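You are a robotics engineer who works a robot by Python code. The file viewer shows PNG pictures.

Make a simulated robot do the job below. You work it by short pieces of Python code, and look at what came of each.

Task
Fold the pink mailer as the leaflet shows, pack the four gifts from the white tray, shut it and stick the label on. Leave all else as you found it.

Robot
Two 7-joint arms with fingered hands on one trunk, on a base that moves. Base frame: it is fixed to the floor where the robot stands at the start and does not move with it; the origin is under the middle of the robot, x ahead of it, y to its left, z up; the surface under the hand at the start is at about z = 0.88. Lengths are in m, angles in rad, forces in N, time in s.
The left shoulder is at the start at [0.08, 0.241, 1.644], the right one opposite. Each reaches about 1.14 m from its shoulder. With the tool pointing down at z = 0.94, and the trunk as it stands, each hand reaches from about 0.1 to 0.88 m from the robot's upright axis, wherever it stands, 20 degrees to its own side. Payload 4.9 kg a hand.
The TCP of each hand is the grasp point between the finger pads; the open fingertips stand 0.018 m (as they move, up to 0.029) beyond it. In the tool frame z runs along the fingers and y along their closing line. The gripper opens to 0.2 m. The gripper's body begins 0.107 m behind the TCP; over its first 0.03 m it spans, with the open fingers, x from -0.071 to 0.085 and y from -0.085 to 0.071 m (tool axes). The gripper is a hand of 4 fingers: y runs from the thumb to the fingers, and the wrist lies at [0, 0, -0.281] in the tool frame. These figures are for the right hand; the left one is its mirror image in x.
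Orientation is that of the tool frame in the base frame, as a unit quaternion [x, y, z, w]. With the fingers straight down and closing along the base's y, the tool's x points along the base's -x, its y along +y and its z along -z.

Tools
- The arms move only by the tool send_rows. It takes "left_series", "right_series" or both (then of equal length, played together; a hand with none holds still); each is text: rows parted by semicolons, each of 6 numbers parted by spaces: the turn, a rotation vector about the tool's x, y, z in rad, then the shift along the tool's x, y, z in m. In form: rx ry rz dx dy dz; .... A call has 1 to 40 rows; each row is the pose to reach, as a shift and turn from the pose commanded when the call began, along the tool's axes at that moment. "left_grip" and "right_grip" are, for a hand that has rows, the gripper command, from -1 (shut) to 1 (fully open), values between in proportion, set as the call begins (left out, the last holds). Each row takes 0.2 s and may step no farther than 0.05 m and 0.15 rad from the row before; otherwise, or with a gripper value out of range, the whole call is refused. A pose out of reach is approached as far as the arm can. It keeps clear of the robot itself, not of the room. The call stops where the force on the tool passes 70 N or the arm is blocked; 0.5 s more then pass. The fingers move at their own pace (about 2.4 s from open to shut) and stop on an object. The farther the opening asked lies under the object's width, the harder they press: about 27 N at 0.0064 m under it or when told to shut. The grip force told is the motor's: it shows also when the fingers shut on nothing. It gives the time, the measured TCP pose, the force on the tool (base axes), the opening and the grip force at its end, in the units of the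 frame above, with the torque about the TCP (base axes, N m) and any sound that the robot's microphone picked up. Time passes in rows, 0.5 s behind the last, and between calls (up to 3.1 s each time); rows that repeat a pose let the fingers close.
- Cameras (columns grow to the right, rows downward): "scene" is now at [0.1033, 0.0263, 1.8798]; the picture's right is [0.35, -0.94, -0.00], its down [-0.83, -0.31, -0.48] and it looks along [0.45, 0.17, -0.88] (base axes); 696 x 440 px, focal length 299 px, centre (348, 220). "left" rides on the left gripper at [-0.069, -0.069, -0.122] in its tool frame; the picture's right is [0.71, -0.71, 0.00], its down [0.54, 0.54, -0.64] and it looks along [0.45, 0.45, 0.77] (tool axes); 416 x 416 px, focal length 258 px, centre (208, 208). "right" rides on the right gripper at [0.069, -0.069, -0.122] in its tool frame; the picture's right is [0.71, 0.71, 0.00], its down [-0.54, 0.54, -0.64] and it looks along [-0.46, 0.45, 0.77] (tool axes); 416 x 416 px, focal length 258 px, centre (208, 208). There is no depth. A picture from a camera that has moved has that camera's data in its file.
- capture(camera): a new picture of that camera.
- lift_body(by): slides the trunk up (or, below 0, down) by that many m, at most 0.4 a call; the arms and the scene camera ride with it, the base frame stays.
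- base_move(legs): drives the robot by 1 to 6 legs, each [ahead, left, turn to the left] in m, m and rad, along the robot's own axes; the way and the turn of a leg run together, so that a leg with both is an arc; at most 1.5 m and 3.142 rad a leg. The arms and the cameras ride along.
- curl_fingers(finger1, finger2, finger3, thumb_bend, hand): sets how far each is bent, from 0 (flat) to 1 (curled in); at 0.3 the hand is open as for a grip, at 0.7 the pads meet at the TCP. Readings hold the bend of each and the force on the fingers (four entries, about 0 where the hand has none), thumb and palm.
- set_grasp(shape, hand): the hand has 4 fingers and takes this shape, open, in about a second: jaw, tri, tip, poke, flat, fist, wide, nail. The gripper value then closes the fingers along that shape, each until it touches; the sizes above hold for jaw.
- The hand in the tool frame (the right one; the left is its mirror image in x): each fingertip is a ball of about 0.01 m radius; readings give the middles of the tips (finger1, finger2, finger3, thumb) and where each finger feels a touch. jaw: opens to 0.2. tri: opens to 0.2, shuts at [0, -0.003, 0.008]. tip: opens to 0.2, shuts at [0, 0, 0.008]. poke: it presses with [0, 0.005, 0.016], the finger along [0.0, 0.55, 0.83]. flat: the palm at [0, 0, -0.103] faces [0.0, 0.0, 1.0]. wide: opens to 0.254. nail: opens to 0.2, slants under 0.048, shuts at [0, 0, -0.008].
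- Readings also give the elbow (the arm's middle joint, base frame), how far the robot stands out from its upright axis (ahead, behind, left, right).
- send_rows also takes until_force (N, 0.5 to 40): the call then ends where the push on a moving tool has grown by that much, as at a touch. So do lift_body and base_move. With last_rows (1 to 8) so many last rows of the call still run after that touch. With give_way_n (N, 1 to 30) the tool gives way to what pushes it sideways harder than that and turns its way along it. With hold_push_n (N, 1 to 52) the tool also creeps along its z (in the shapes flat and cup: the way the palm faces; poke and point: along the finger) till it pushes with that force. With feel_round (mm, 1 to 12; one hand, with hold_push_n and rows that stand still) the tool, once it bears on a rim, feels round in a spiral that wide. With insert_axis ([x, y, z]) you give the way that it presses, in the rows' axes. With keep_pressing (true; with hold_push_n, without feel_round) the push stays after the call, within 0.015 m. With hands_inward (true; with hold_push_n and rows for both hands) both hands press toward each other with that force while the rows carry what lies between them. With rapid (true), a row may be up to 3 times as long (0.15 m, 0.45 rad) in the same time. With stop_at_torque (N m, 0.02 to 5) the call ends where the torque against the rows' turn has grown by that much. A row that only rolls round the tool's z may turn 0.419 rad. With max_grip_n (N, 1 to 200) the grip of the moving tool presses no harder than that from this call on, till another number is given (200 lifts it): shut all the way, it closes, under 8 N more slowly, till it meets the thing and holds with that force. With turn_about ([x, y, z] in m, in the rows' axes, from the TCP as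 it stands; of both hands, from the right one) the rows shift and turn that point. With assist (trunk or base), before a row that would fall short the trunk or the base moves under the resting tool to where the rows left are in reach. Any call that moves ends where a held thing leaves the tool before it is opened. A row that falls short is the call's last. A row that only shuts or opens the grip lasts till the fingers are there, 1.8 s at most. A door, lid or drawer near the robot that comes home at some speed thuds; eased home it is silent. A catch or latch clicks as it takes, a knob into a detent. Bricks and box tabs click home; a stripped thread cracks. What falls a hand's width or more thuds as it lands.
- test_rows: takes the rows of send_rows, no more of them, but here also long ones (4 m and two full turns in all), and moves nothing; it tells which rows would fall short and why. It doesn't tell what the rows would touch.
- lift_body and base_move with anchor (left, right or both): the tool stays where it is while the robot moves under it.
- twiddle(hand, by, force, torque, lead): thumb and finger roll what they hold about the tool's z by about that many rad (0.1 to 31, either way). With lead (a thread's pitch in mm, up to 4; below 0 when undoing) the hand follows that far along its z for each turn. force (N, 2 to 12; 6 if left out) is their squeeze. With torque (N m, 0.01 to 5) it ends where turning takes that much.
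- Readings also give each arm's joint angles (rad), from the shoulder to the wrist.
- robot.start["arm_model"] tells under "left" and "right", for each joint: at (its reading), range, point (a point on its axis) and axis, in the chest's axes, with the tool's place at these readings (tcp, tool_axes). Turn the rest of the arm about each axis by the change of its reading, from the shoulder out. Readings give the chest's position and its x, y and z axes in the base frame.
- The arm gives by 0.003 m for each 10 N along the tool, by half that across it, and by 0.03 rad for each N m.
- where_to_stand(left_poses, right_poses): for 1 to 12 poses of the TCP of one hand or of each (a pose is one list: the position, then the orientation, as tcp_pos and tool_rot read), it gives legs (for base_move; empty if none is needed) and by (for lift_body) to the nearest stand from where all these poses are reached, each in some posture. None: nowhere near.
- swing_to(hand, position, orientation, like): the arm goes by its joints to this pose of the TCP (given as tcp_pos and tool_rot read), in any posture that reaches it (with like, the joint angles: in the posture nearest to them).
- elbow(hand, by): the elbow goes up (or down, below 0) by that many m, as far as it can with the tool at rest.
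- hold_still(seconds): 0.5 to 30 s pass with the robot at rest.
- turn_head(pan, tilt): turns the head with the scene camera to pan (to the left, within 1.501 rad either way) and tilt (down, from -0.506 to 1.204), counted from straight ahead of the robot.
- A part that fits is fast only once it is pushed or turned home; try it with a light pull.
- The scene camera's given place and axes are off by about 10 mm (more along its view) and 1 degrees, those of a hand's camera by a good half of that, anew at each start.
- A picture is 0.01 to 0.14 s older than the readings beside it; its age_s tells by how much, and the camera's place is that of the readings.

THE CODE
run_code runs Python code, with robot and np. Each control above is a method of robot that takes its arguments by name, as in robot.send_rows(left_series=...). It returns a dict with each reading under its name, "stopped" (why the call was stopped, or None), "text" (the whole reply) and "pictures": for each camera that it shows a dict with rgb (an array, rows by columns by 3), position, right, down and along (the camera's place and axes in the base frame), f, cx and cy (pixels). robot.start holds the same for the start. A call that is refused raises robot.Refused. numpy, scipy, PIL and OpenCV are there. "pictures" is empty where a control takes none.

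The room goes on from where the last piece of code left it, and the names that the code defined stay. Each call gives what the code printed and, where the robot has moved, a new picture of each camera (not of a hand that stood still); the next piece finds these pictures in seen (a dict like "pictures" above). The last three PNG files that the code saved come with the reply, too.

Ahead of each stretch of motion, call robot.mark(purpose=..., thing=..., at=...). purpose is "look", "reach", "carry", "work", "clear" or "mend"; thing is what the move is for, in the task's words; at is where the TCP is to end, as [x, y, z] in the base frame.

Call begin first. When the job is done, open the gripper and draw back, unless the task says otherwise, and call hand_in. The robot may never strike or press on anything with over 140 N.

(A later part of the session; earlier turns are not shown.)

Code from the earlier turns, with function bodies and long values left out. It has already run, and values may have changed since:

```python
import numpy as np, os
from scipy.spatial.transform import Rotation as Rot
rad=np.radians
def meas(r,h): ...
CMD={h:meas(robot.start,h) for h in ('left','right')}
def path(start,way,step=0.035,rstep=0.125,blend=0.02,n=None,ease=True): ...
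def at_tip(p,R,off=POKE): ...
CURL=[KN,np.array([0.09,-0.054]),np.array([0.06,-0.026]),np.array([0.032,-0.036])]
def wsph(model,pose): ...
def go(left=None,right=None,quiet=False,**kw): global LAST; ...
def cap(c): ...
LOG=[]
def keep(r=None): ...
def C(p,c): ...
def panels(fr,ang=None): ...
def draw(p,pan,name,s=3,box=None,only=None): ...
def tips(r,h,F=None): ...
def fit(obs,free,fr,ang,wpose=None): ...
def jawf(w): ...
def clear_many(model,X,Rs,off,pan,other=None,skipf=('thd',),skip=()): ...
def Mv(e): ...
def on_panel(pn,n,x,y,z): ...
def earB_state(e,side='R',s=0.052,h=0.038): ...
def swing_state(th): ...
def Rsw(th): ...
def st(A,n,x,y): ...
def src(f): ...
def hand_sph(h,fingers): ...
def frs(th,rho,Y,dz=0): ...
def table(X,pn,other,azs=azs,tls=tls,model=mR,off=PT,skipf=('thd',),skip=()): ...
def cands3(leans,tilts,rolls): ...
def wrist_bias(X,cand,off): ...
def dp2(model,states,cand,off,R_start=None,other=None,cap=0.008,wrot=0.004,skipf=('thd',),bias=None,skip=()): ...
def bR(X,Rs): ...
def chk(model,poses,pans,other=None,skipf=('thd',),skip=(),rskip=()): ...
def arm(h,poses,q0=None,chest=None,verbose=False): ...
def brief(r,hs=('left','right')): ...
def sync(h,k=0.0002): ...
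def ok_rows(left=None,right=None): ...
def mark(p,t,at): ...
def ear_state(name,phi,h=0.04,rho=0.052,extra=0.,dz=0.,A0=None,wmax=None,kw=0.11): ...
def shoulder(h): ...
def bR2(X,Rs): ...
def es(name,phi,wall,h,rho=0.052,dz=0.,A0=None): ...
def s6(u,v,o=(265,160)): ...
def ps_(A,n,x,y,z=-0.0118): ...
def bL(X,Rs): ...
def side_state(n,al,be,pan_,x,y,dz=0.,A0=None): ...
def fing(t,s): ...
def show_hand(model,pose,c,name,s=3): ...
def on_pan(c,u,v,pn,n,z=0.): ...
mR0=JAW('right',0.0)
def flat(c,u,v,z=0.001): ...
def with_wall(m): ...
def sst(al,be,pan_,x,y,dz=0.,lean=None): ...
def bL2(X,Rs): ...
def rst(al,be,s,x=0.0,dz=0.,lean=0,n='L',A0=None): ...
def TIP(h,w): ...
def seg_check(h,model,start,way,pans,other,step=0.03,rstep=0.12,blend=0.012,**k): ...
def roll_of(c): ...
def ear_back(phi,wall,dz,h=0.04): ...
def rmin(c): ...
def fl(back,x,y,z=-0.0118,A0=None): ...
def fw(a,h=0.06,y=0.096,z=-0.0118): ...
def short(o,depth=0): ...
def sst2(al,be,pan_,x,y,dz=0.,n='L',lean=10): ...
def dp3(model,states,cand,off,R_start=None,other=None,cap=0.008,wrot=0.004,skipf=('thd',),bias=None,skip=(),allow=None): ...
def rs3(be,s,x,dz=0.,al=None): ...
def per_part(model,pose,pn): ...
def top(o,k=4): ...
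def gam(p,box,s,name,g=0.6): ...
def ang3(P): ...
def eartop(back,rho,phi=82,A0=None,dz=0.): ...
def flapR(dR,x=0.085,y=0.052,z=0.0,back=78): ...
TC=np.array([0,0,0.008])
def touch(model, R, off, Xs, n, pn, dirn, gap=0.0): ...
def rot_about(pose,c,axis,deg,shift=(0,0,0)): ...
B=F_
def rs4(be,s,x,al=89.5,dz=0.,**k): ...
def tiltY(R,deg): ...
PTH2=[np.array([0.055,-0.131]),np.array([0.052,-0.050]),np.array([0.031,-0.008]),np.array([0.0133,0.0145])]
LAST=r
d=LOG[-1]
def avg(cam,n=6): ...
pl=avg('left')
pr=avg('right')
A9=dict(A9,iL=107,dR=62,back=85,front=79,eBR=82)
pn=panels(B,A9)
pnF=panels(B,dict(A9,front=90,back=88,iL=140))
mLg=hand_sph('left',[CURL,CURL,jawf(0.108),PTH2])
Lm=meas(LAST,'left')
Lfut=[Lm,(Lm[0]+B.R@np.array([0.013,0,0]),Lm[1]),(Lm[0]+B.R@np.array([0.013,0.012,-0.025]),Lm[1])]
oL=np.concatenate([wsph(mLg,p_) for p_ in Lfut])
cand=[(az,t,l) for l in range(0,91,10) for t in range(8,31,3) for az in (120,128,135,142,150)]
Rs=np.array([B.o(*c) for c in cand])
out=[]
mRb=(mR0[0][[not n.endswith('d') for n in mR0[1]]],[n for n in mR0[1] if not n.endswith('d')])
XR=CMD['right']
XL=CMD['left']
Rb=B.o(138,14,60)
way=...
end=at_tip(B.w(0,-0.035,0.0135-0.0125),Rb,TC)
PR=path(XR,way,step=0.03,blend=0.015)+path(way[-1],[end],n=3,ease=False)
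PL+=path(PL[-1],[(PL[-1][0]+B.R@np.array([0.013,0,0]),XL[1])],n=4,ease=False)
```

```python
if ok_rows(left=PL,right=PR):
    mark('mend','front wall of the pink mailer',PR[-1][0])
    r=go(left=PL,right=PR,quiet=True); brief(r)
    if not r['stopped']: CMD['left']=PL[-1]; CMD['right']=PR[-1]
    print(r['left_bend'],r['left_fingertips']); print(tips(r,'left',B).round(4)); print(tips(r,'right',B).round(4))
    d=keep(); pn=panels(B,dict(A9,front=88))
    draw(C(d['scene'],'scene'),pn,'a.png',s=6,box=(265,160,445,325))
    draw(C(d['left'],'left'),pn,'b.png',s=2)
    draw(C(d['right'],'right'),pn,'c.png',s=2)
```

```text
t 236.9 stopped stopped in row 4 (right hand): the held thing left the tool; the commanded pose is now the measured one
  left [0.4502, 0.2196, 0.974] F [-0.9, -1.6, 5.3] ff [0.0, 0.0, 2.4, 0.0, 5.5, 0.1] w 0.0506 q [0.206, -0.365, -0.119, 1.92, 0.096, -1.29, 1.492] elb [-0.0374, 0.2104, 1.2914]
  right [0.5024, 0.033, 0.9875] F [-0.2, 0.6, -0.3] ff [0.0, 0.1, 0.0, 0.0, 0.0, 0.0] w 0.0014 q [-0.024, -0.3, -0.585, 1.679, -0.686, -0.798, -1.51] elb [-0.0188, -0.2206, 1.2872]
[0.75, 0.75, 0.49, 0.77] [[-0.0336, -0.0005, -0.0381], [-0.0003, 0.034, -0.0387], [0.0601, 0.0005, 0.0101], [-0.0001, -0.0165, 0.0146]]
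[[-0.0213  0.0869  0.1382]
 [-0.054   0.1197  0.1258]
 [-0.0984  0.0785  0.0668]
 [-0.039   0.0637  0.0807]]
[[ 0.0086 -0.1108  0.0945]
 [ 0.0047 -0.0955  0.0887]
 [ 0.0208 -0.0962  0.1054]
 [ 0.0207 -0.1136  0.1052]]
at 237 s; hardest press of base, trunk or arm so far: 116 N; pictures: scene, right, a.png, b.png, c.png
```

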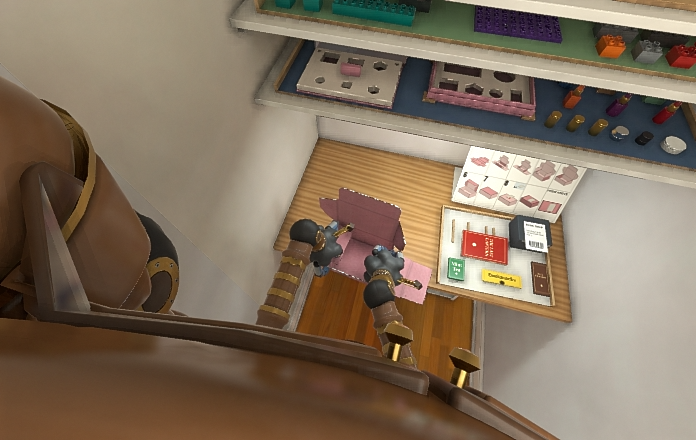

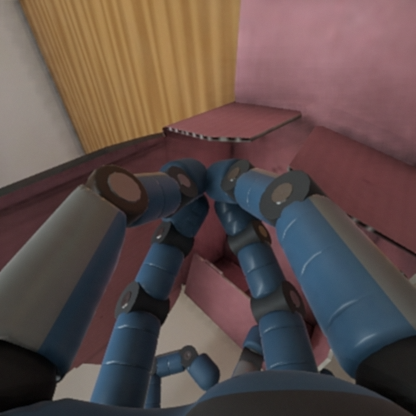

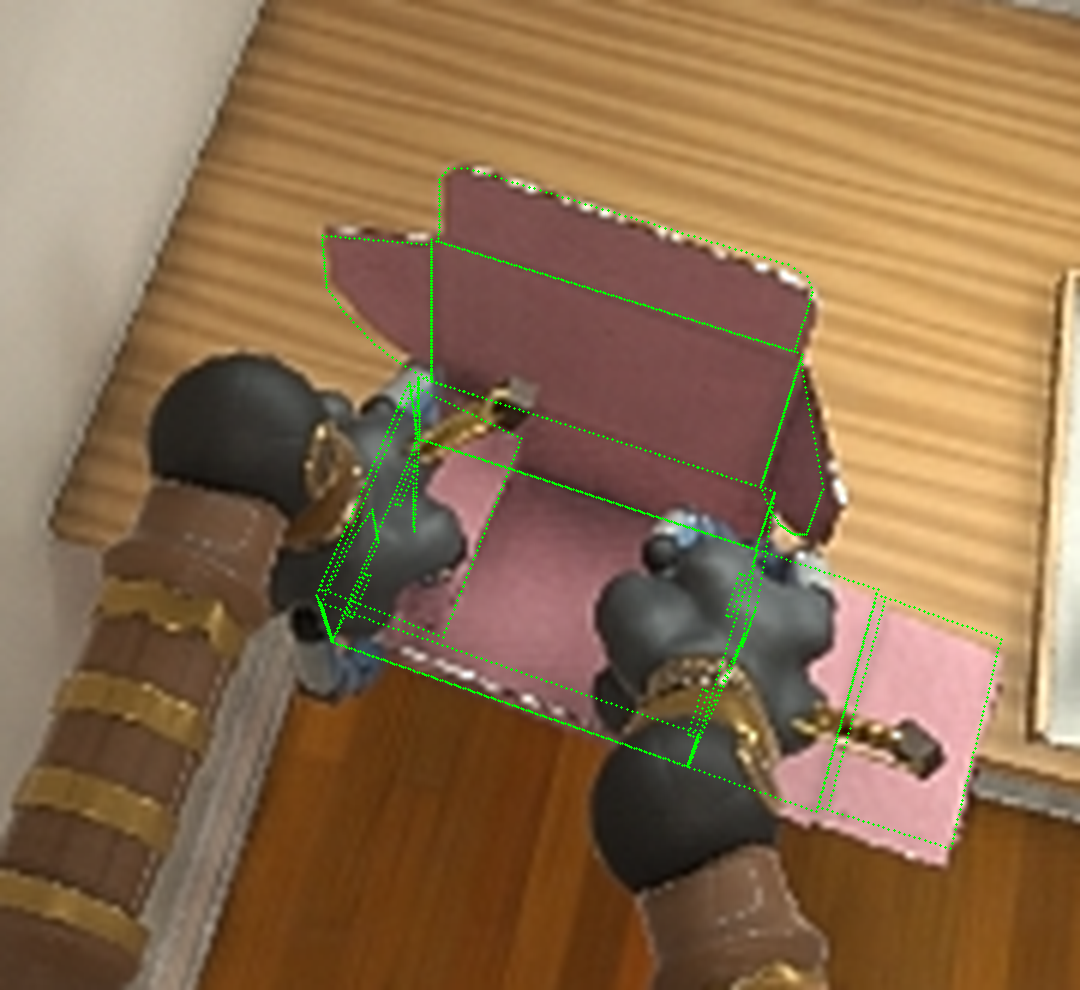

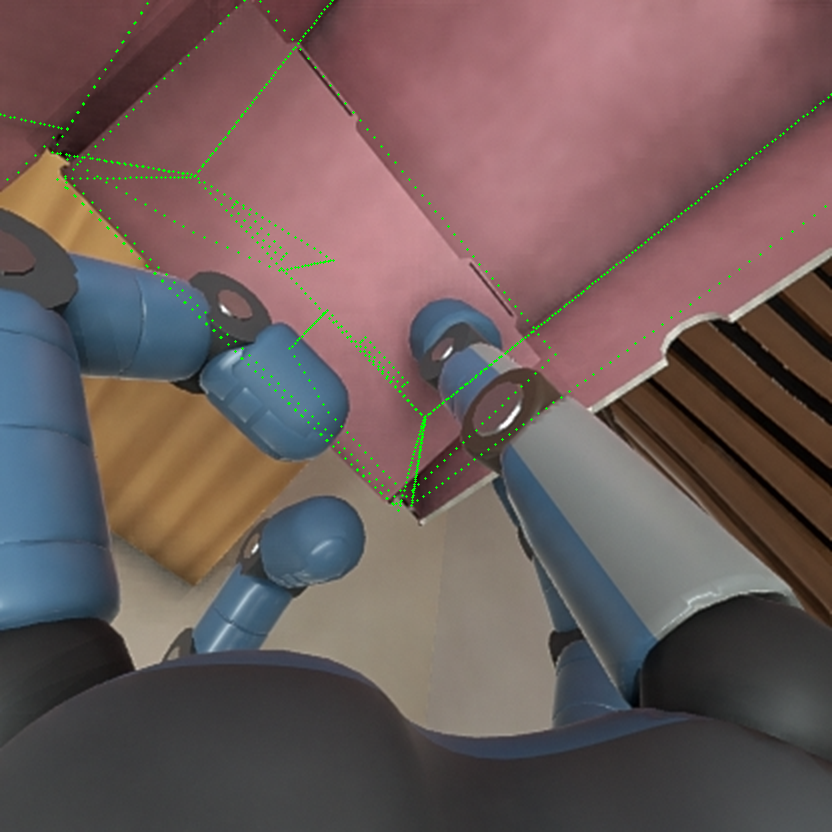

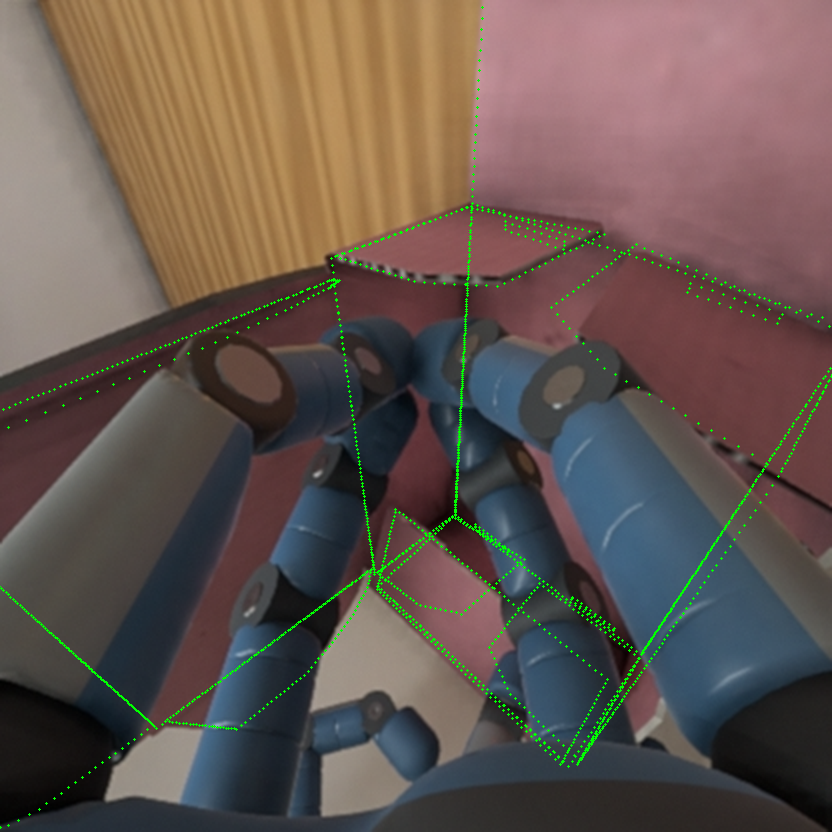

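```python
sync('right'); sync('left'); XR=CMD['right']; XL=CMD['left']
print(LAST['right_fingertips'])
PR=path(XR,way[2:],step=0.03,blend=0.015)+path(way[-1],[end],n=3,ease=False)
PL=[XL]*len(PR)+path(XL,[(XL[0]+B.R@np.array([0.010,0,0]),XL[1])],n=3,ease=False)
print(chk(mR0,PR[:-3],pn,wsph(mLg,meas(LAST,'left')),skipf=(),skip=('base',)))
if ok_rows(left=PL,right=PR):
    mark('mend','front wall of the pink mailer',PR[-1][0])
    r=go(left=PL,right=PR,quiet=True); brief(r)
    if not r['stopped']: CMD['left']=PL[-1]; CMD['right']=PR[-1]
    print(r['left_bend'],r['left_fingertips']); print(tips(r,'left',B).round(4)); print(tips(r,'right',B).round(4))
    d=keep(); pn=panels(B,dict(A9,front=88,iL=111))
    draw(C(d['scene'],'scene'),pn,'a.png',s=6,box=(265,160,445,325))
    draw(C(d['left'],'left'),pn,'b.png',s=2)
    draw(C(d['right'],'right'),pn,'c.png',s=2)
```

```text
[[0.0094, 0.0008, 0.0089], [0.0038, 0.0165, 0.0111], [-0.0124, -0.0001, 0.0104], [-0.0002, -0.0124, 0.0095]]
{'pan': (0.0085, 'dR', 'thm', 0), 'room': {'table': (0.01, 'f1d', 7)}, 'other': 0.025}
!! short right [-0.0016  0.002   0.0132]
t 241.2 stopped None
  left [0.4603, 0.2199, 0.9767] F [-1.0, 0.0, 0.3] ff [0.0, 0.0, 1.0, 0.1, 0.8, 0.0] w 0.0494 q [0.206, -0.339, -0.124, 1.897, 0.089, -1.293, 1.496] elb [-0.0264, 0.2125, 1.2904]
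  right [0.4918, 0.1036, 0.9033] F [-10.0, 1.2, 39.0] ff [0.1, 31.5, 0.0, 0.1, 14.7, 0.0] w 0.0002 q [-0.079, 0.087, -0.614, 1.339, 0.168, -1.182, -1.768] elb [0.1516, -0.2115, 1.281]
[0.75, 0.75, 0.52, 0.82] [[-0.0336, -0.0005, -0.0381], [-0.0003, 0.034, -0.0387], [0.0525, 0.0023, 0.0113], [0.0003, -0.0152, 0.0136]]
[[-0.0113  0.0868  0.141 ]
 [-0.0439  0.1198  0.1287]
 [-0.0806  0.0809  0.0701]
 [-0.0296  0.0654  0.084 ]]
[[-0.0084 -0.0394  0.0122]
 [-0.0153 -0.025   0.0134]
 [ 0.0059 -0.0237  0.0166]
 [ 0.0059 -0.0389  0.0132]]
at 241 s; hardest press of base, trunk or arm so far: 116 N; pictures: scene, right, left, a.png, b.png, c.png
```

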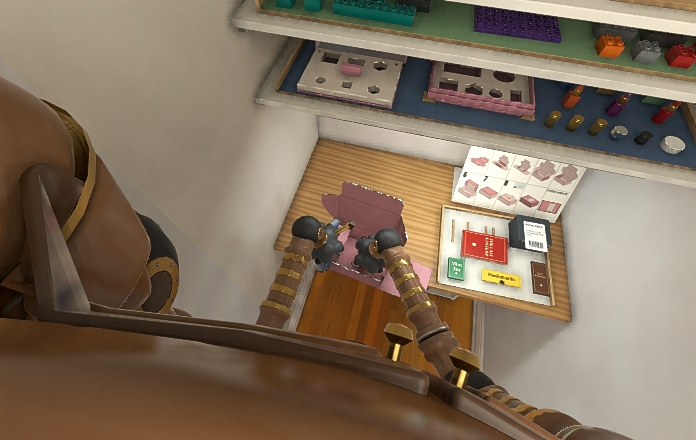

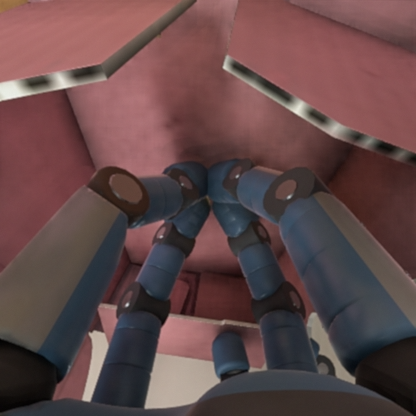

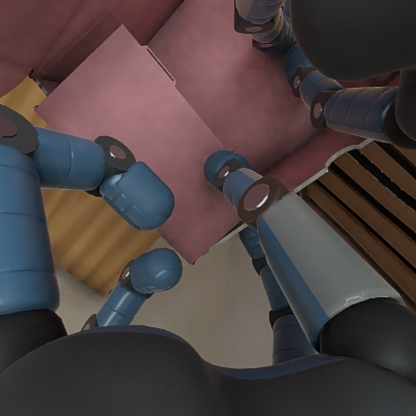

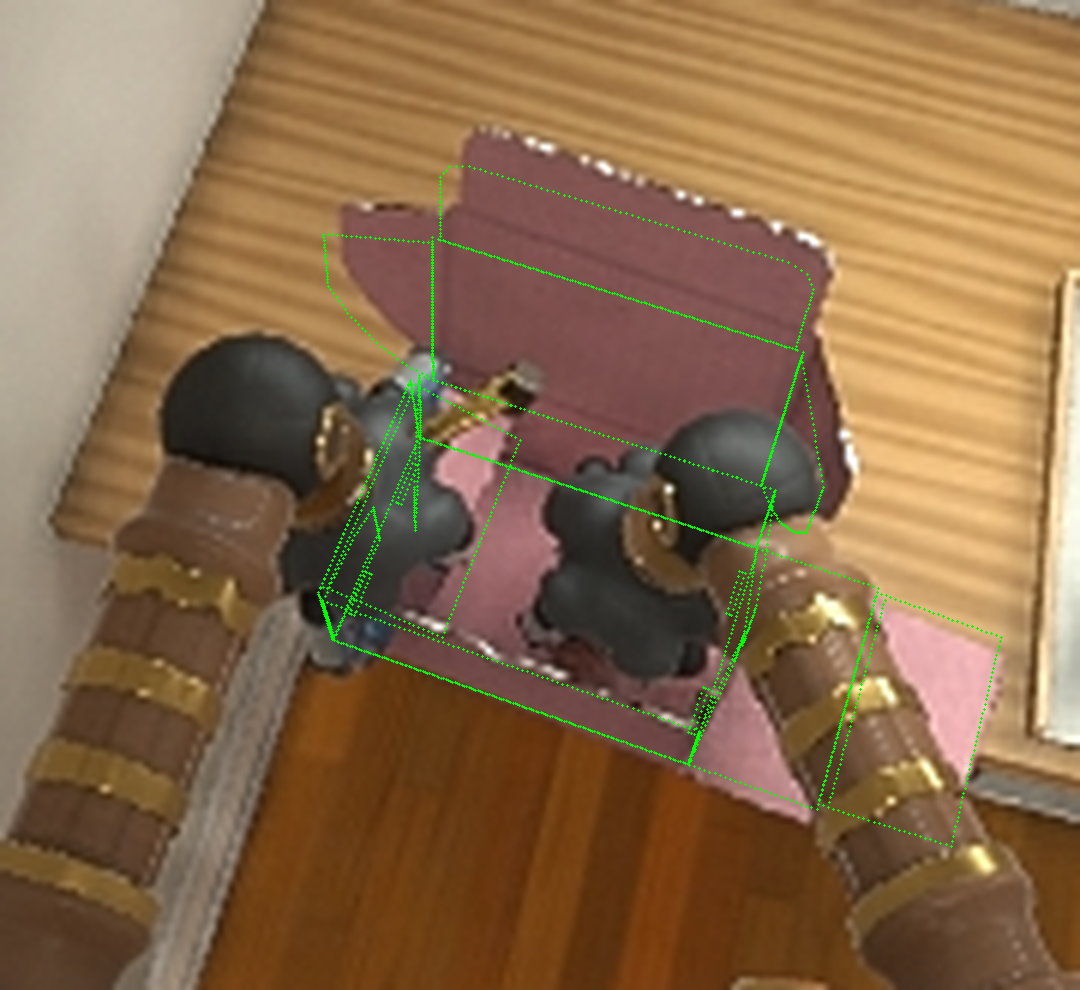

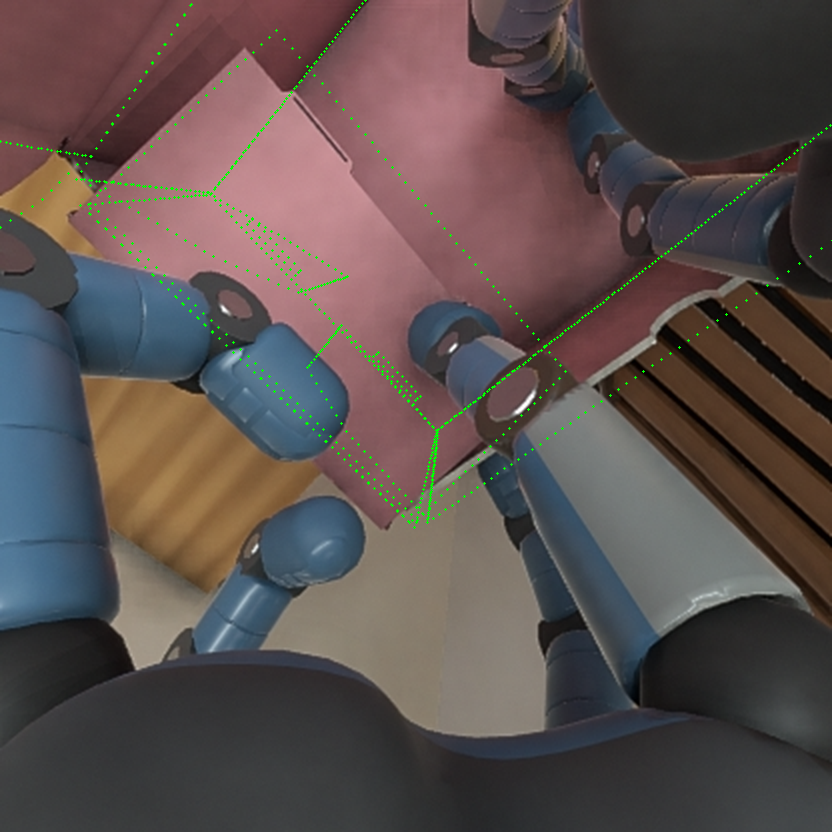

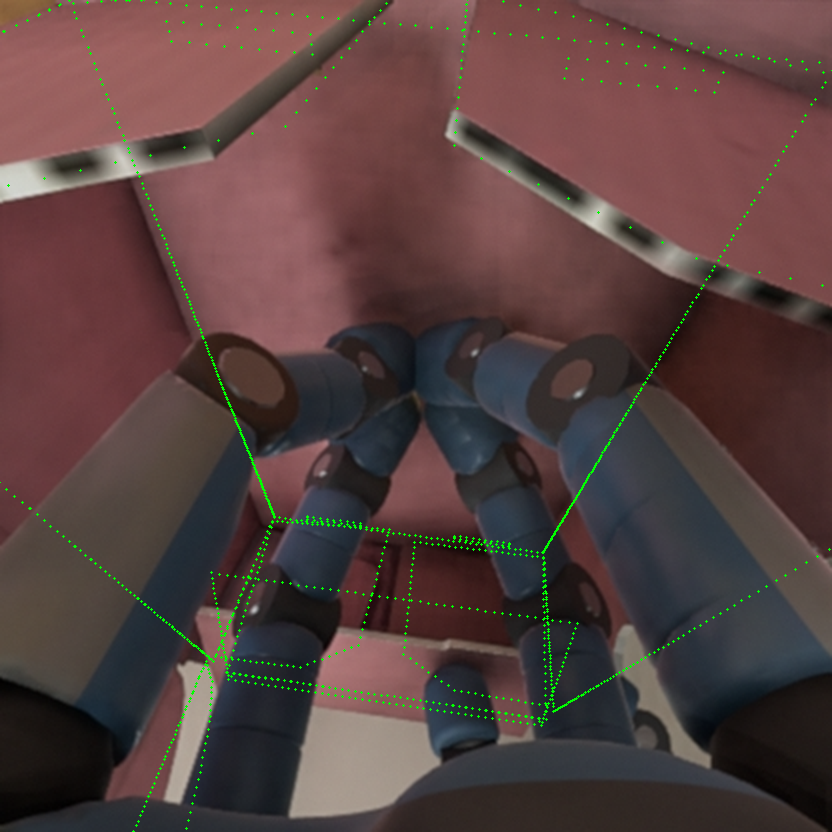

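```python
d=LOG[-1]; pl=C(d['left'],'left'); pr=C(d['right'],'right'); pS=C(d['scene'],'scene')
gam(pl,(10,10,150,130),7,'a.png',0.55); gam(pl,(170,140,330,280),6,'b.png',0.55); gam(pr,(80,235,330,385),4,'c.png',0.45)
```

```text
at 241 s; hardest press of base, trunk or arm so far: 116 N; pictures: a.png, b.png, c.png
```

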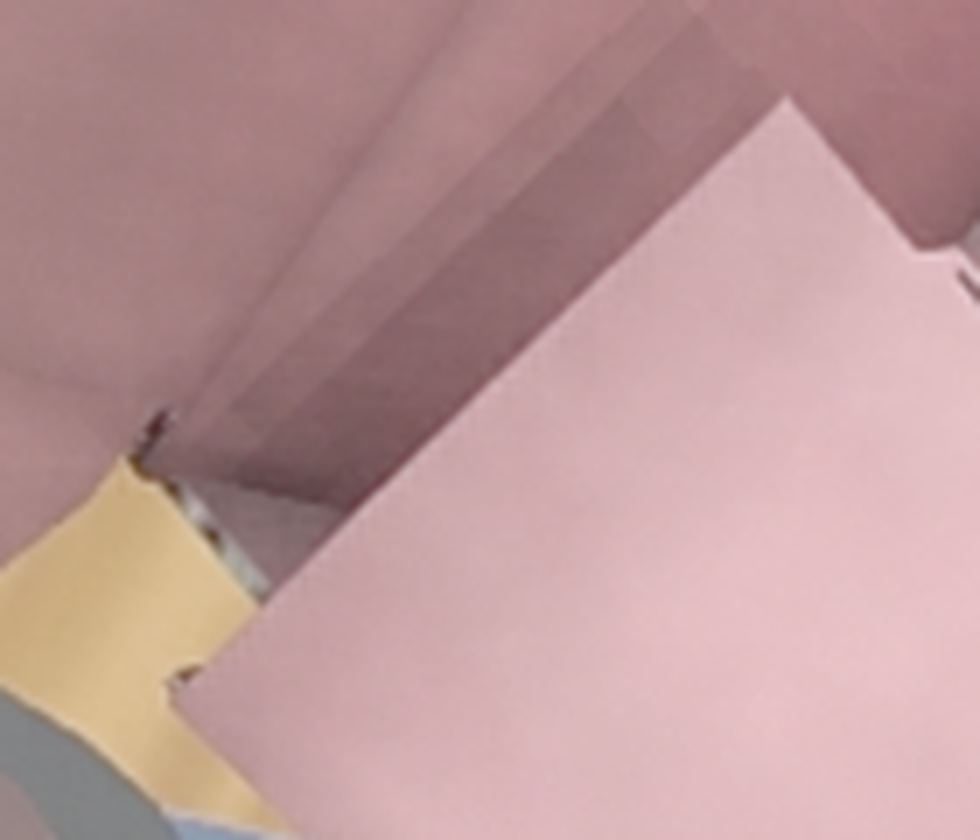

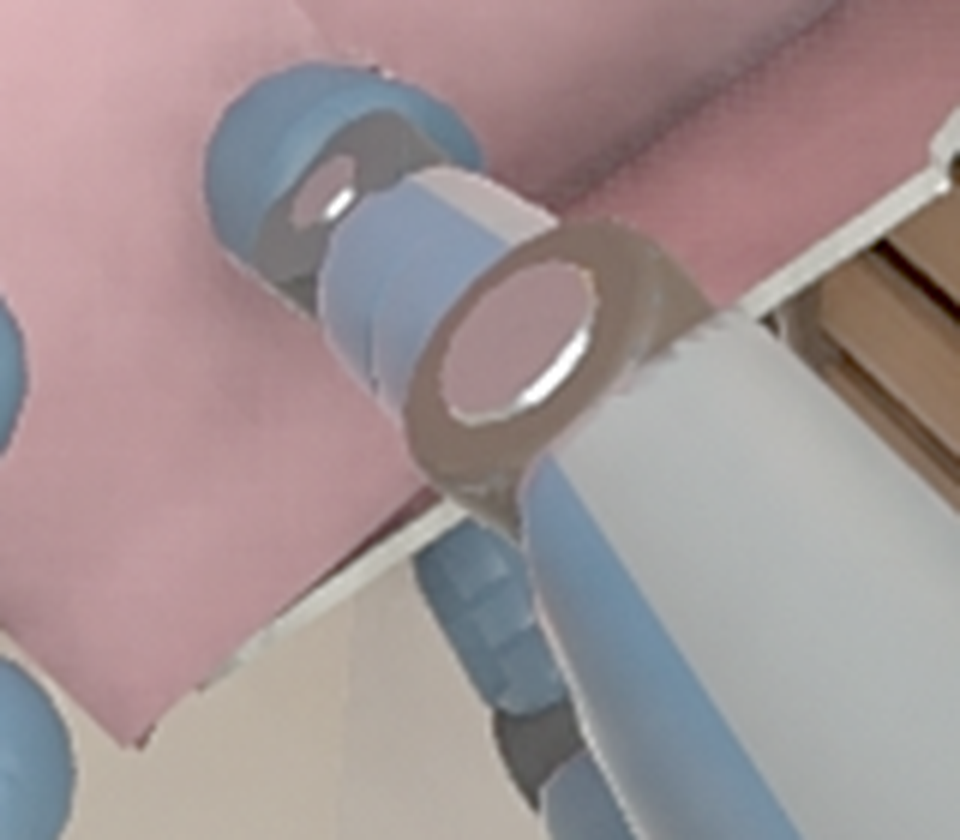

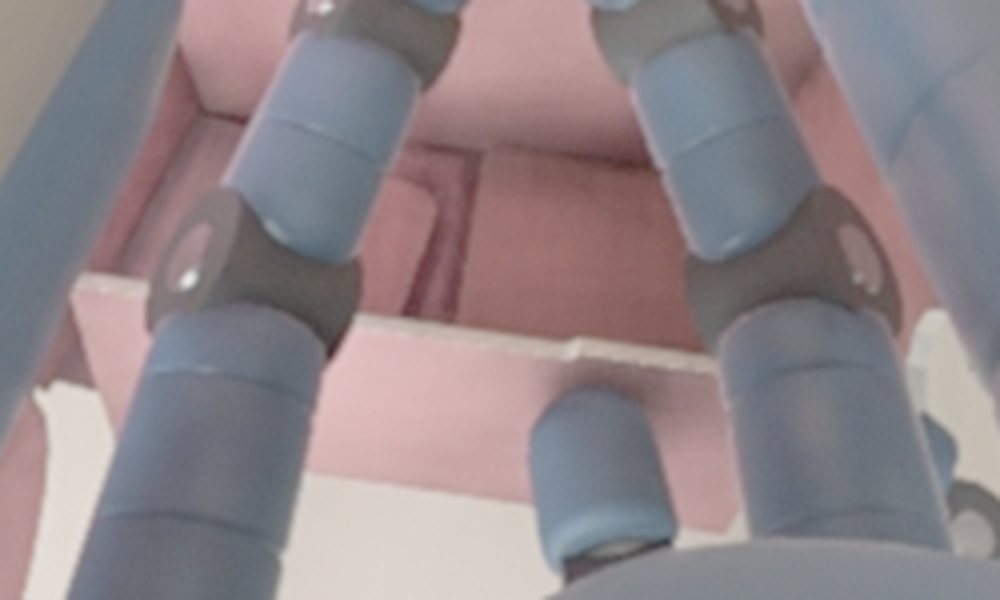

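```python
obs=[(pl,122.4,23.6,'iL',(0.0695,0.075)),(pl,34.3,110,'iL',(0.072,0)),(pl,30,76.9,'back',(0.077,0.1165)),(pl,190.8,264.2,'iL',(-0.072,0)),(pl,204.2,253.8,'front',(-0.077,0.1165)),
(pr,131.3,263.3,'base',(0.0755,0.1165)),(pr,99,305,'iL',(0.0695,0.075)),(pr,90.5,331.3,'back',(0.077,0.1165)),(pr,189.3,283.8,'eBL',(0.003,0.071)),(pr,200.5,273.3,'eFL',(-0.003,0.071)),(pr,260.5,367.5,'iL',(-0.072,0)),
(pr,226.5,61,'eFR',(-0.06,-0.071)),(pr,104,70,'eBR',(0.06,-0.071)),
(pS,*s6(343,206),'dL',(0.12,0.068)),(pS,*s6(818,325),'lid',(0.149,-0.1075)),(pS,*s6(1003,640),'iR',(0.0695,-0.075))]
F_,A_=fit(obs,['front','back','sL','iL','eFL','eBL','eFR','eBR'],B,dict(A9,back=80,front=90,sL=82,iL=110,eBL=95),wpose=(0.008,0.008,3))
pn=panels(F_,A_)
draw(pl,pn,'a.png',s=3,box=(0,0,416,300)); draw(pr,pn,'b.png',s=4,box=(80,235,330,385)); draw(pS,pn,'c.png',s=6,box=(265,160,445,325))
print(tips(LAST,'left',F_).round(4),tips(LAST,'right',F_).round(4))
M=pn['iL'][1]; print('thumb on panel',((F_.w(*tips(LAST,'left',F_)[3])-M[:3,3])@M[:3,:3]).round(4), 'hinge',F_.b(M[:3,3]).round(4))
for n in ('eFL','eBL'):
    V=pn[n][0]; print(n,[F_.b(v).round(4).tolist() for v in V[2:]],[((v-M[:3,3])@M[:3,:3]).round(4).tolist() for v in V[2:]])
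```

```text
shift [ 1.9000e-03  9.0000e-04 -1.1755e+00] {'front': np.float64(90.2), 'back': np.float64(79.9), 'sL': np.float64(80.0), 'iL': np.float64(110.9), 'eFL': np.float64(83.5), 'eBL': np.float64(75.8), 'eFR': np.float64(81.5), 'eBR': np.float64(81.0)} res [-1.4 -1.7 -1.6 -0.2 -2.1 -1.3 -0.2  0.6  0.3  1.1  1.2 -3.5  0.6 -1.
  2.8 -2.   0.5  0.4  1.8 -0.3  1.  -2.3 -0.5 -0.1  0.3 -0.1 -0.4  0.
 -0.6  0.2 -0.5  0.7]
[[-0.0149  0.0856  0.141 ]
 [-0.0482  0.1179  0.1287]
 [-0.0841  0.0783  0.0701]
 [-0.0328  0.0638  0.084 ]] [[-0.0094 -0.0405  0.0122]
 [-0.0167 -0.0262  0.0134]
 [ 0.0045 -0.0245  0.0166]
 [ 0.0049 -0.0397  0.0132]]
thumb on panel [-0.0328  0.062  -0.013 ] hinge [-0.      0.1272  0.083 ]
eFL [[-0.0047, 0.1246, 0.0597], [-0.0295, 0.1217, 0.0728], [-0.0752, 0.1165, 0.075]] [[-0.0047, 0.007, 0.0223], [-0.0295, 0.0073, 0.0089], [-0.0752, 0.012, 0.0058]]
eBL [[0.0182, 0.1339, 0.0711], [0.0444, 0.1278, 0.0797], [0.0886, 0.1165, 0.0738]] [[0.0182, -0.0044, 0.0129], [0.0444, 0.0, 0.0034], [0.0886, 0.0122, 0.007]]
at 241 s; hardest press of base, trunk or arm so far: 116 N; pictures: a.png, b.png, c.png
```

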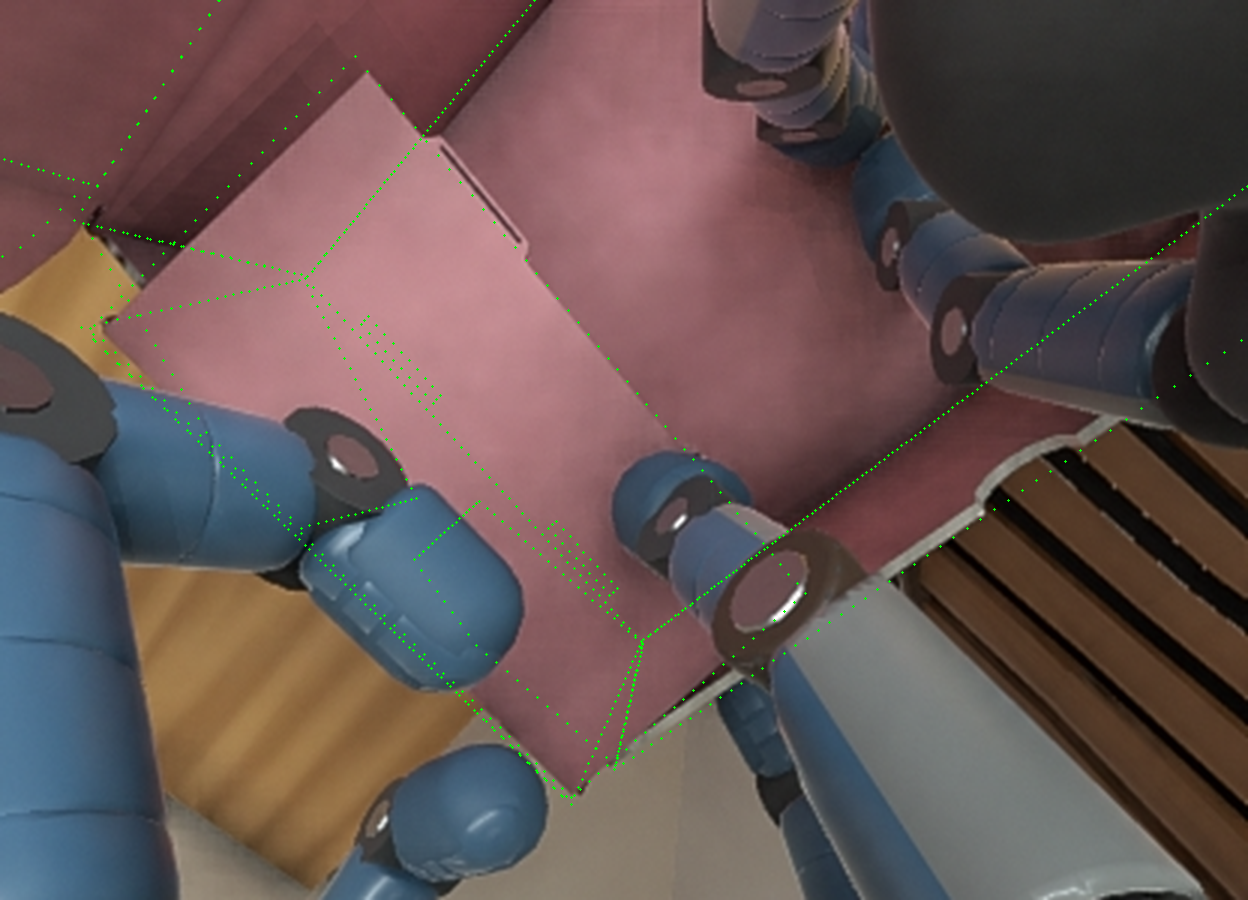

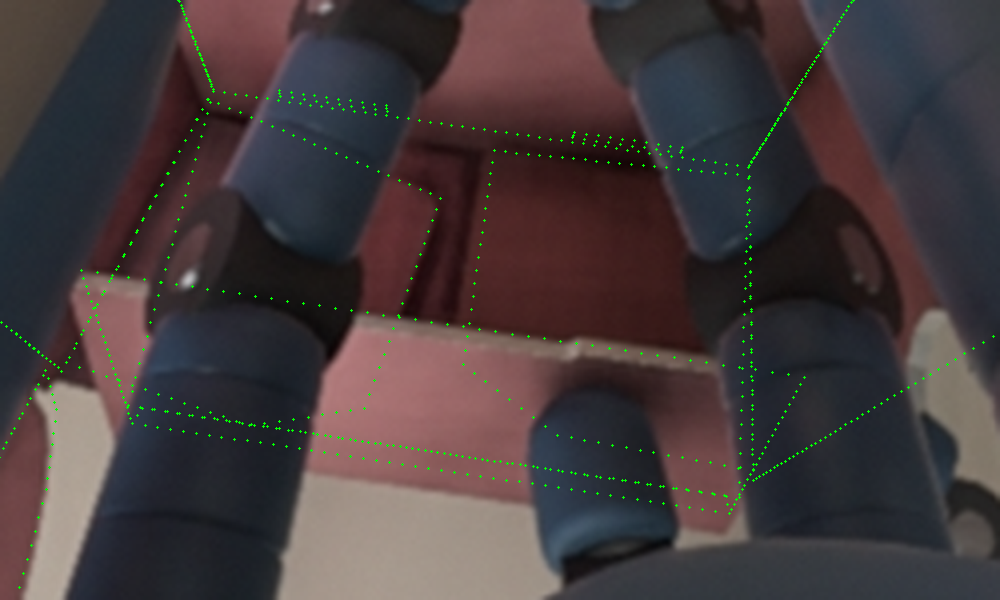

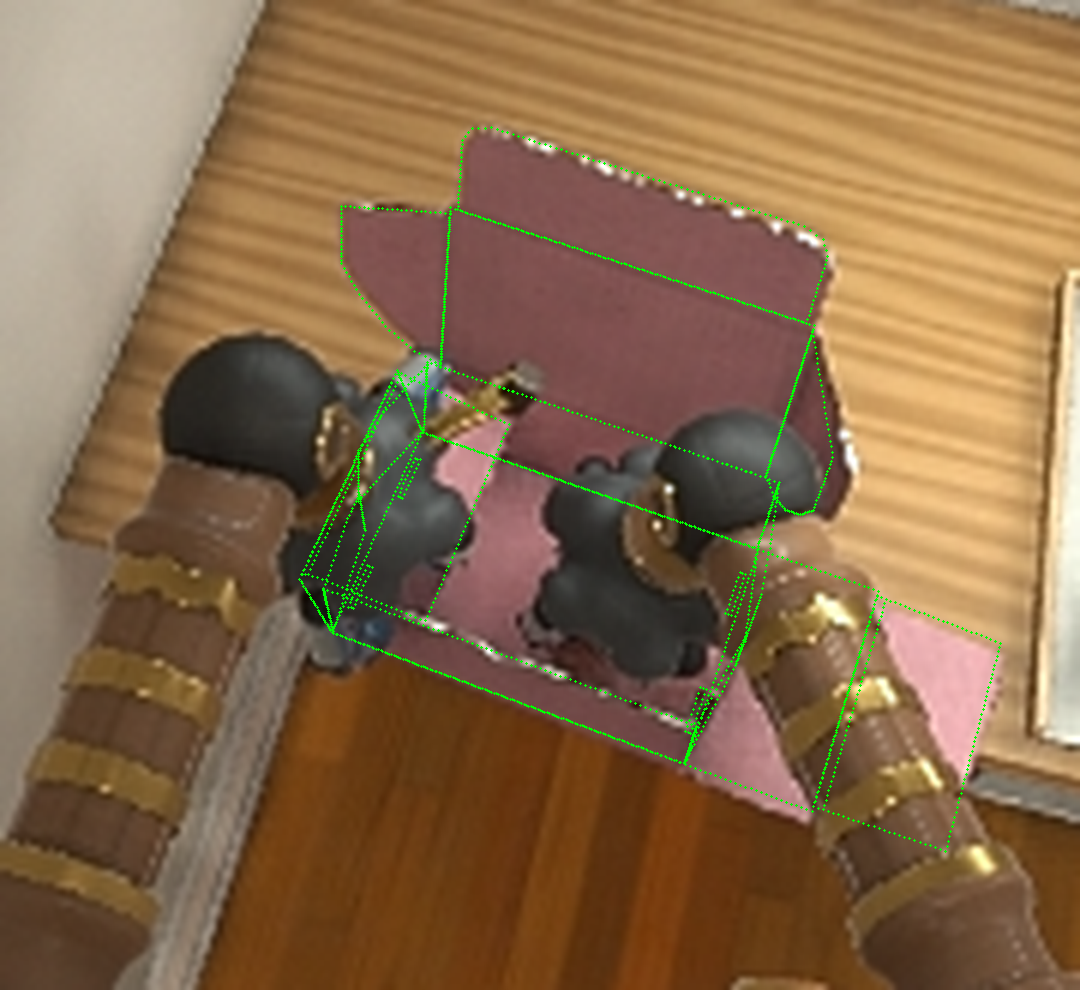

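```python
B=F_; A9=dict(A_,eFL=88,eBL=90)
pnw=panels(B,A9); Mb=pnw['back'][1]
dd=pl['right']*(47.9-pl['cx'])/pl['f']+pl['down']*(95-pl['cy'])/pl['f']+pl['along']; o=Mb[:3,3]+Mb[:3,0]*0.075
t=((o-pl['position'])@Mb[:3,0])/(dd@Mb[:3,0]); q=(pl['position']+t*dd-Mb[:3,3])@Mb[:3,:3]
dd=pl['right']*(30-pl['cx'])/pl['f']+pl['down']*(76.9-pl['cy'])/pl['f']+pl['along']; t=((o-pl['position'])@Mb[:3,0])/(dd@Mb[:3,0]); q0=(pl['position']+t*dd-Mb[:3,3])@Mb[:3,:3]
print('back ear angle',np.degrees(np.arctan2((q-q0)[2],(q-q0)[1])))
tL=np.array(LAST['left_fingertips'][3]); XL=CMD['left']; c0=B.b(XL[0]+XL[1]@tL); print(c0.round(4))
pts=[(-0.0338,0.066,0.077),(-0.0345,0.069,0.0695),(-0.035,0.075,0.062),(-0.035,0.080,0.056)]
way=[at_tip(B.w(*p_),XL[1],tL) for p_ in pts]
mLg=hand_sph('left',[CURL,CURL,jawf(0.085),PTH2])
pn=panels(B,dict(A9,sL=88,iL=143,back=85,front=88))
PL=path(XL,way,step=0.005,blend=0.003,ease=False)
print(len(PL),arm('left',PL),top(per_part(mLg,way[-1],pn),5),chk(mLg,PL,pn,wsph(mR0,meas(LAST,'right')))['other'])
if ok_rows(left=PL):
    mark('work','left inner wall of the pink mailer',PL[-1][0])
    r=go(left=PL,quiet=True,until_force=14); brief(r)
    print(r['left_bend'],r['left_fingertips']); print(tips(r,'left',B).round(4))
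    d=keep()
    draw(C(d['scene'],'scene'),pn,'a.png',s=6,box=(265,160,445,325))
    draw(C(d['left'],'left'),pn,'b.png',s=2)
    draw(C(d['right'],'right'),pn,'c.png',s=2)
```

```text
back ear angle 95.55929724139277
[-0.0327  0.0639  0.0803]
6 {'margin': (0.7, 4, 0), 'err': np.float64(0.0), 'wall': np.float64(0.115), 'furn': np.float64(0.234), 'q': array([ 0.22, -0.32, -0.09,  1.81,  0.12, -1.24,  1.45])} [(('front', 'f3'), -0.0017), (('iL', 'f3'), 0.0057), (('rL', 'f2'), 0.0097), (('sL', 'f2'), 0.0097), (('iL', 'f2'), 0.0117)] 0.025
t 242.8 stopped None
  left [0.4571, 0.234, 0.9513] F [-2.2, -4.6, 2.3] ff [0.0, 0.1, 2.6, 0.0, 3.1, 0.0] w 0.0505 q [0.215, -0.332, -0.094, 1.833, 0.117, -1.244, 1.449] elb [-0.0253, 0.2125, 1.2876]
  right [0.4918, 0.1036, 0.9033] F [-10.0, 1.2, 37.4] ff [0.0, 31.0, 0.0, 0.0, 14.5, 0.0] w 0.0002 q [-0.079, 0.087, -0.614, 1.337, 0.168, -1.18, -1.768] elb [0.1516, -0.2115, 1.281]
[0.75, 0.75, 0.53, 0.81] [[-0.0336, -0.0005, -0.0381], [-0.0003, 0.034, -0.0387], [0.0499, 0.0021, 0.0112], [0.0003, -0.0174, 0.0153]]
[[-0.0182  0.0997  0.1155]
 [-0.0514  0.1321  0.1032]
 [-0.0851  0.0924  0.0456]
 [-0.0357  0.0755  0.0573]]
at 243 s; hardest press of base, trunk or arm so far: 116 N; pictures: scene, left, a.png, b.png, c.png
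```

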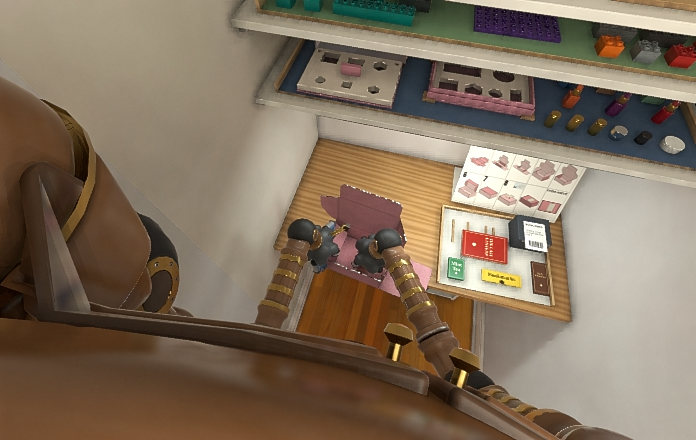

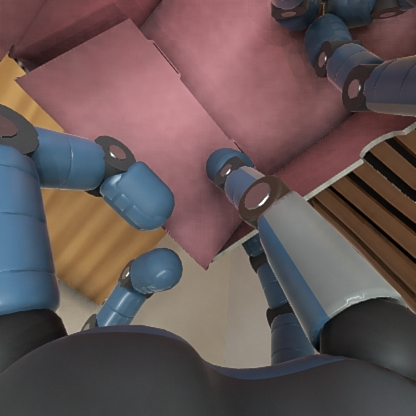

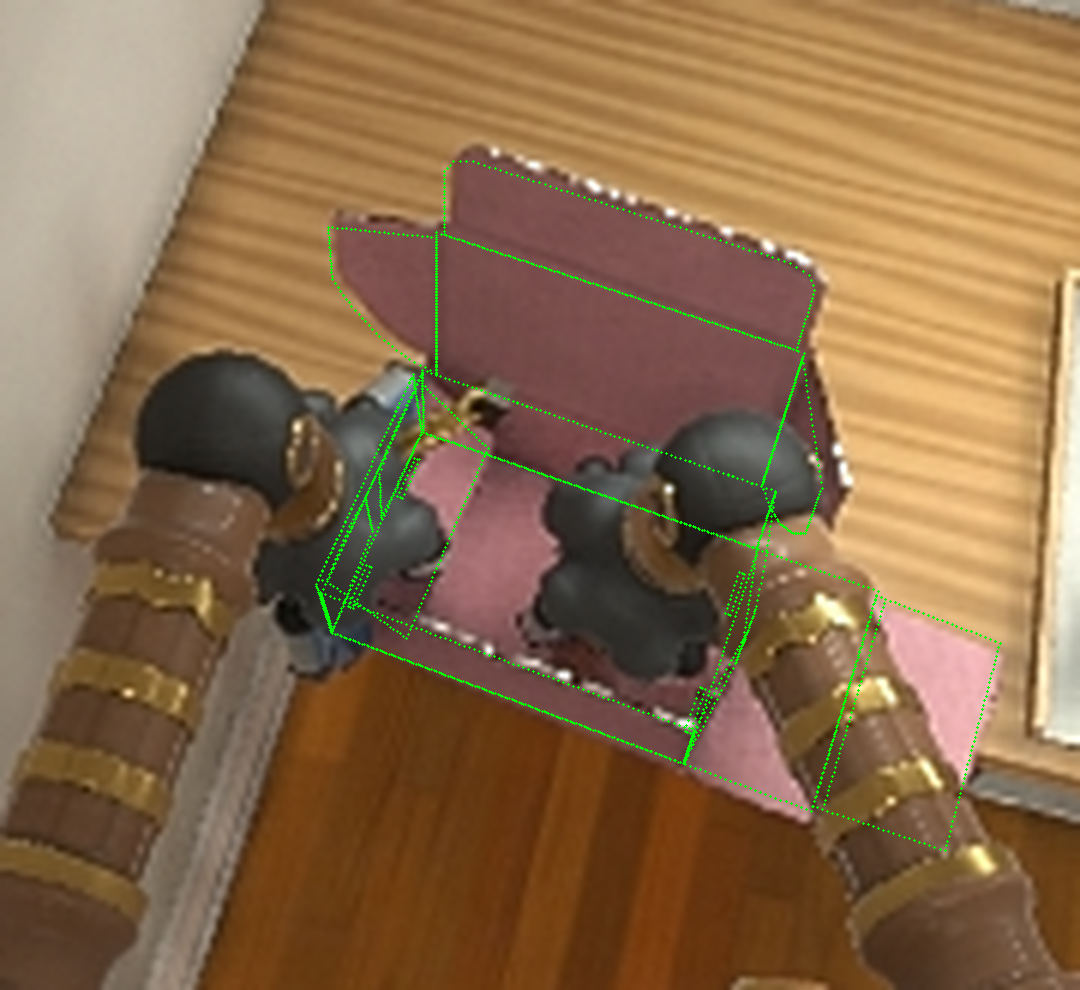

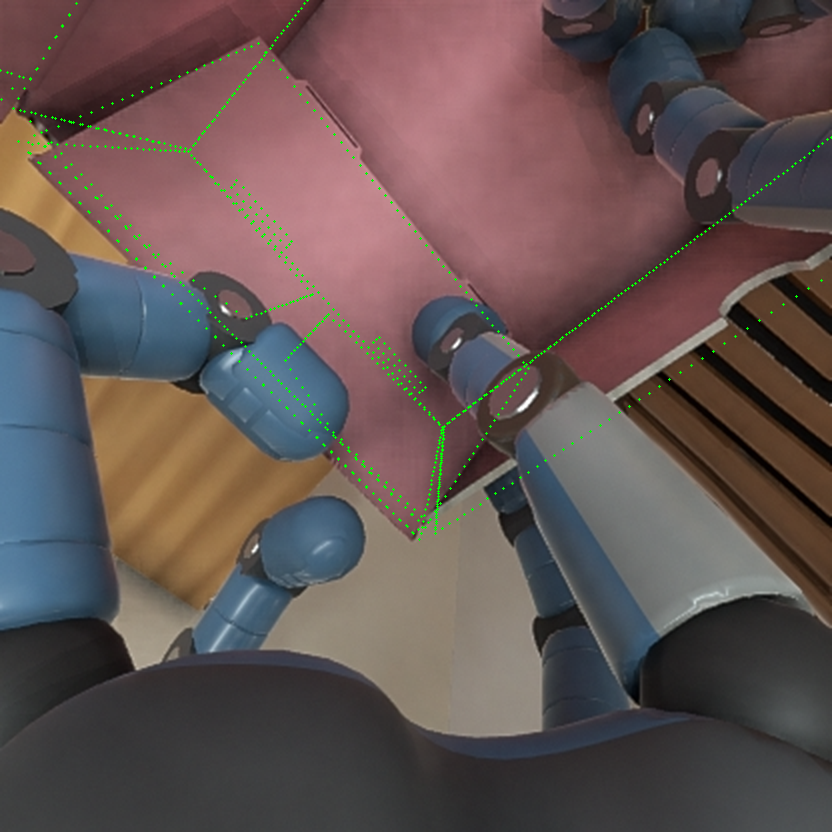

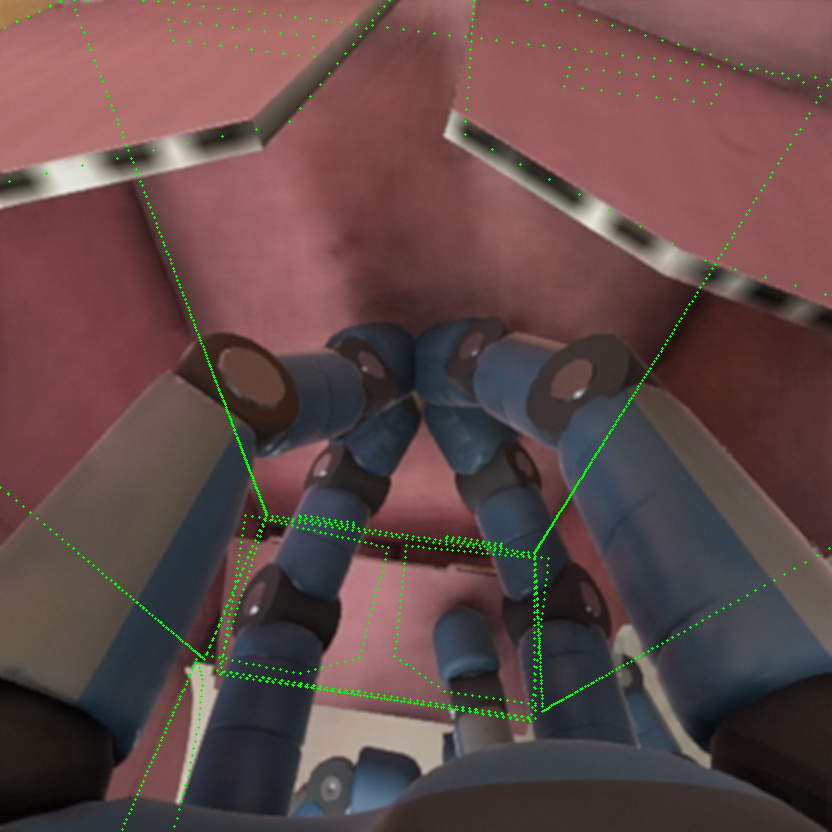

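```python
tL=np.array(LAST['left_fingertips'][3]); XL=CMD['left']; c0=B.b(XL[0]+XL[1]@tL); print(c0.round(4))
def yaw(R,deg): return Rot.from_rotvec([0,0,rad(deg)]).as_matrix()@R
pts=[((-0.0365,0.085,0.051),4),((-0.0375,0.093,0.047),9),((-0.038,0.100,0.045),13),((-0.038,0.105,0.045),15)]
way=[at_tip(B.w(*p_),yaw(XL[1],a),tL) for p_,a in pts]
PTH2=[np.array([0.055,-0.131]),np.array([0.055,-0.050]),np.array([0.034,-0.008]),np.array([0.0174,0.0153])]
mLg=hand_sph('left',[CURL,CURL,jawf(0.08),PTH2])
pn=panels(B,dict(A9,sL=90,iL=180,back=86,front=89,eFL=90,eBL=90))
PL=path(XL,way,step=0.004,blend=0.003,ease=False)
print(len(PL),arm('left',PL),top(per_part(mLg,way[-2],pn),6),chk(mLg,PL,pn,wsph(mR0,meas(LAST,'right')))['other'])
if ok_rows(left=PL):
    mark('work','left inner wall of the pink mailer',PL[-1][0])
    r=go(left=PL,quiet=True,until_force=12); brief(r)
    print(r['left_bend'],r['left_fingertips']); print(tips(r,'left',B).round(4))
    d=keep()
    draw(C(d['scene'],'scene'),pn,'a.png',s=6,box=(265,160,445,325))
    draw(C(d['left'],'left'),pn,'b.png',s=2)
    draw(C(d['right'],'right'),pn,'c.png',s=2)
```

```text
[-0.0345  0.0776  0.0546]
8 {'margin': (0.75, 4, 0), 'err': np.float64(0.0), 'wall': np.float64(0.115), 'furn': np.float64(0.248), 'q': array([ 0.28, -0.34, -0.11,  1.81,  0.05, -1.18,  1.68])} [(('front', 'f3'), 0.0025), (('eFL', 'f3'), 0.0077), (('sL', 'f3'), 0.0089), (('iL', 'f3'), 0.0097), (('sL', 'f1'), 0.0113), (('rL', 'f1'), 0.0113)] 0.042
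t 244.9 stopped None
  left [0.4508, 0.2578, 0.9419] F [0.1, -6.4, -0.7] ff [0.0, 0.0, 1.5, 0.1, 6.1, 0.0] w 0.0521 q [0.283, -0.356, -0.122, 1.826, 0.042, -1.189, 1.681] elb [-0.0328, 0.2032, 1.2933]
  right [0.4919, 0.1035, 0.9032] F [-9.4, 2.4, 36.7] ff [0.0, 31.1, 0.0, 0.0, 14.4, 0.1] w 0.0002 q [-0.079, 0.087, -0.614, 1.337, 0.168, -1.18, -1.768] elb [0.1516, -0.2115, 1.281]
[0.75, 0.75, 0.55, 0.8] [[-0.0336, -0.0005, -0.0381], [-0.0003, 0.034, -0.0387], [0.0435, 0.0028, 0.0126], [0.0001, -0.0193, 0.0164]]
[[-0.0269  0.1289  0.1061]
 [-0.0673  0.1517  0.0938]
 [-0.0836  0.1071  0.0365]
 [-0.0366  0.0992  0.0471]]
at 245 s; hardest press of base, trunk or arm so far: 116 N; pictures: scene, left, a.png, b.png, c.png
```

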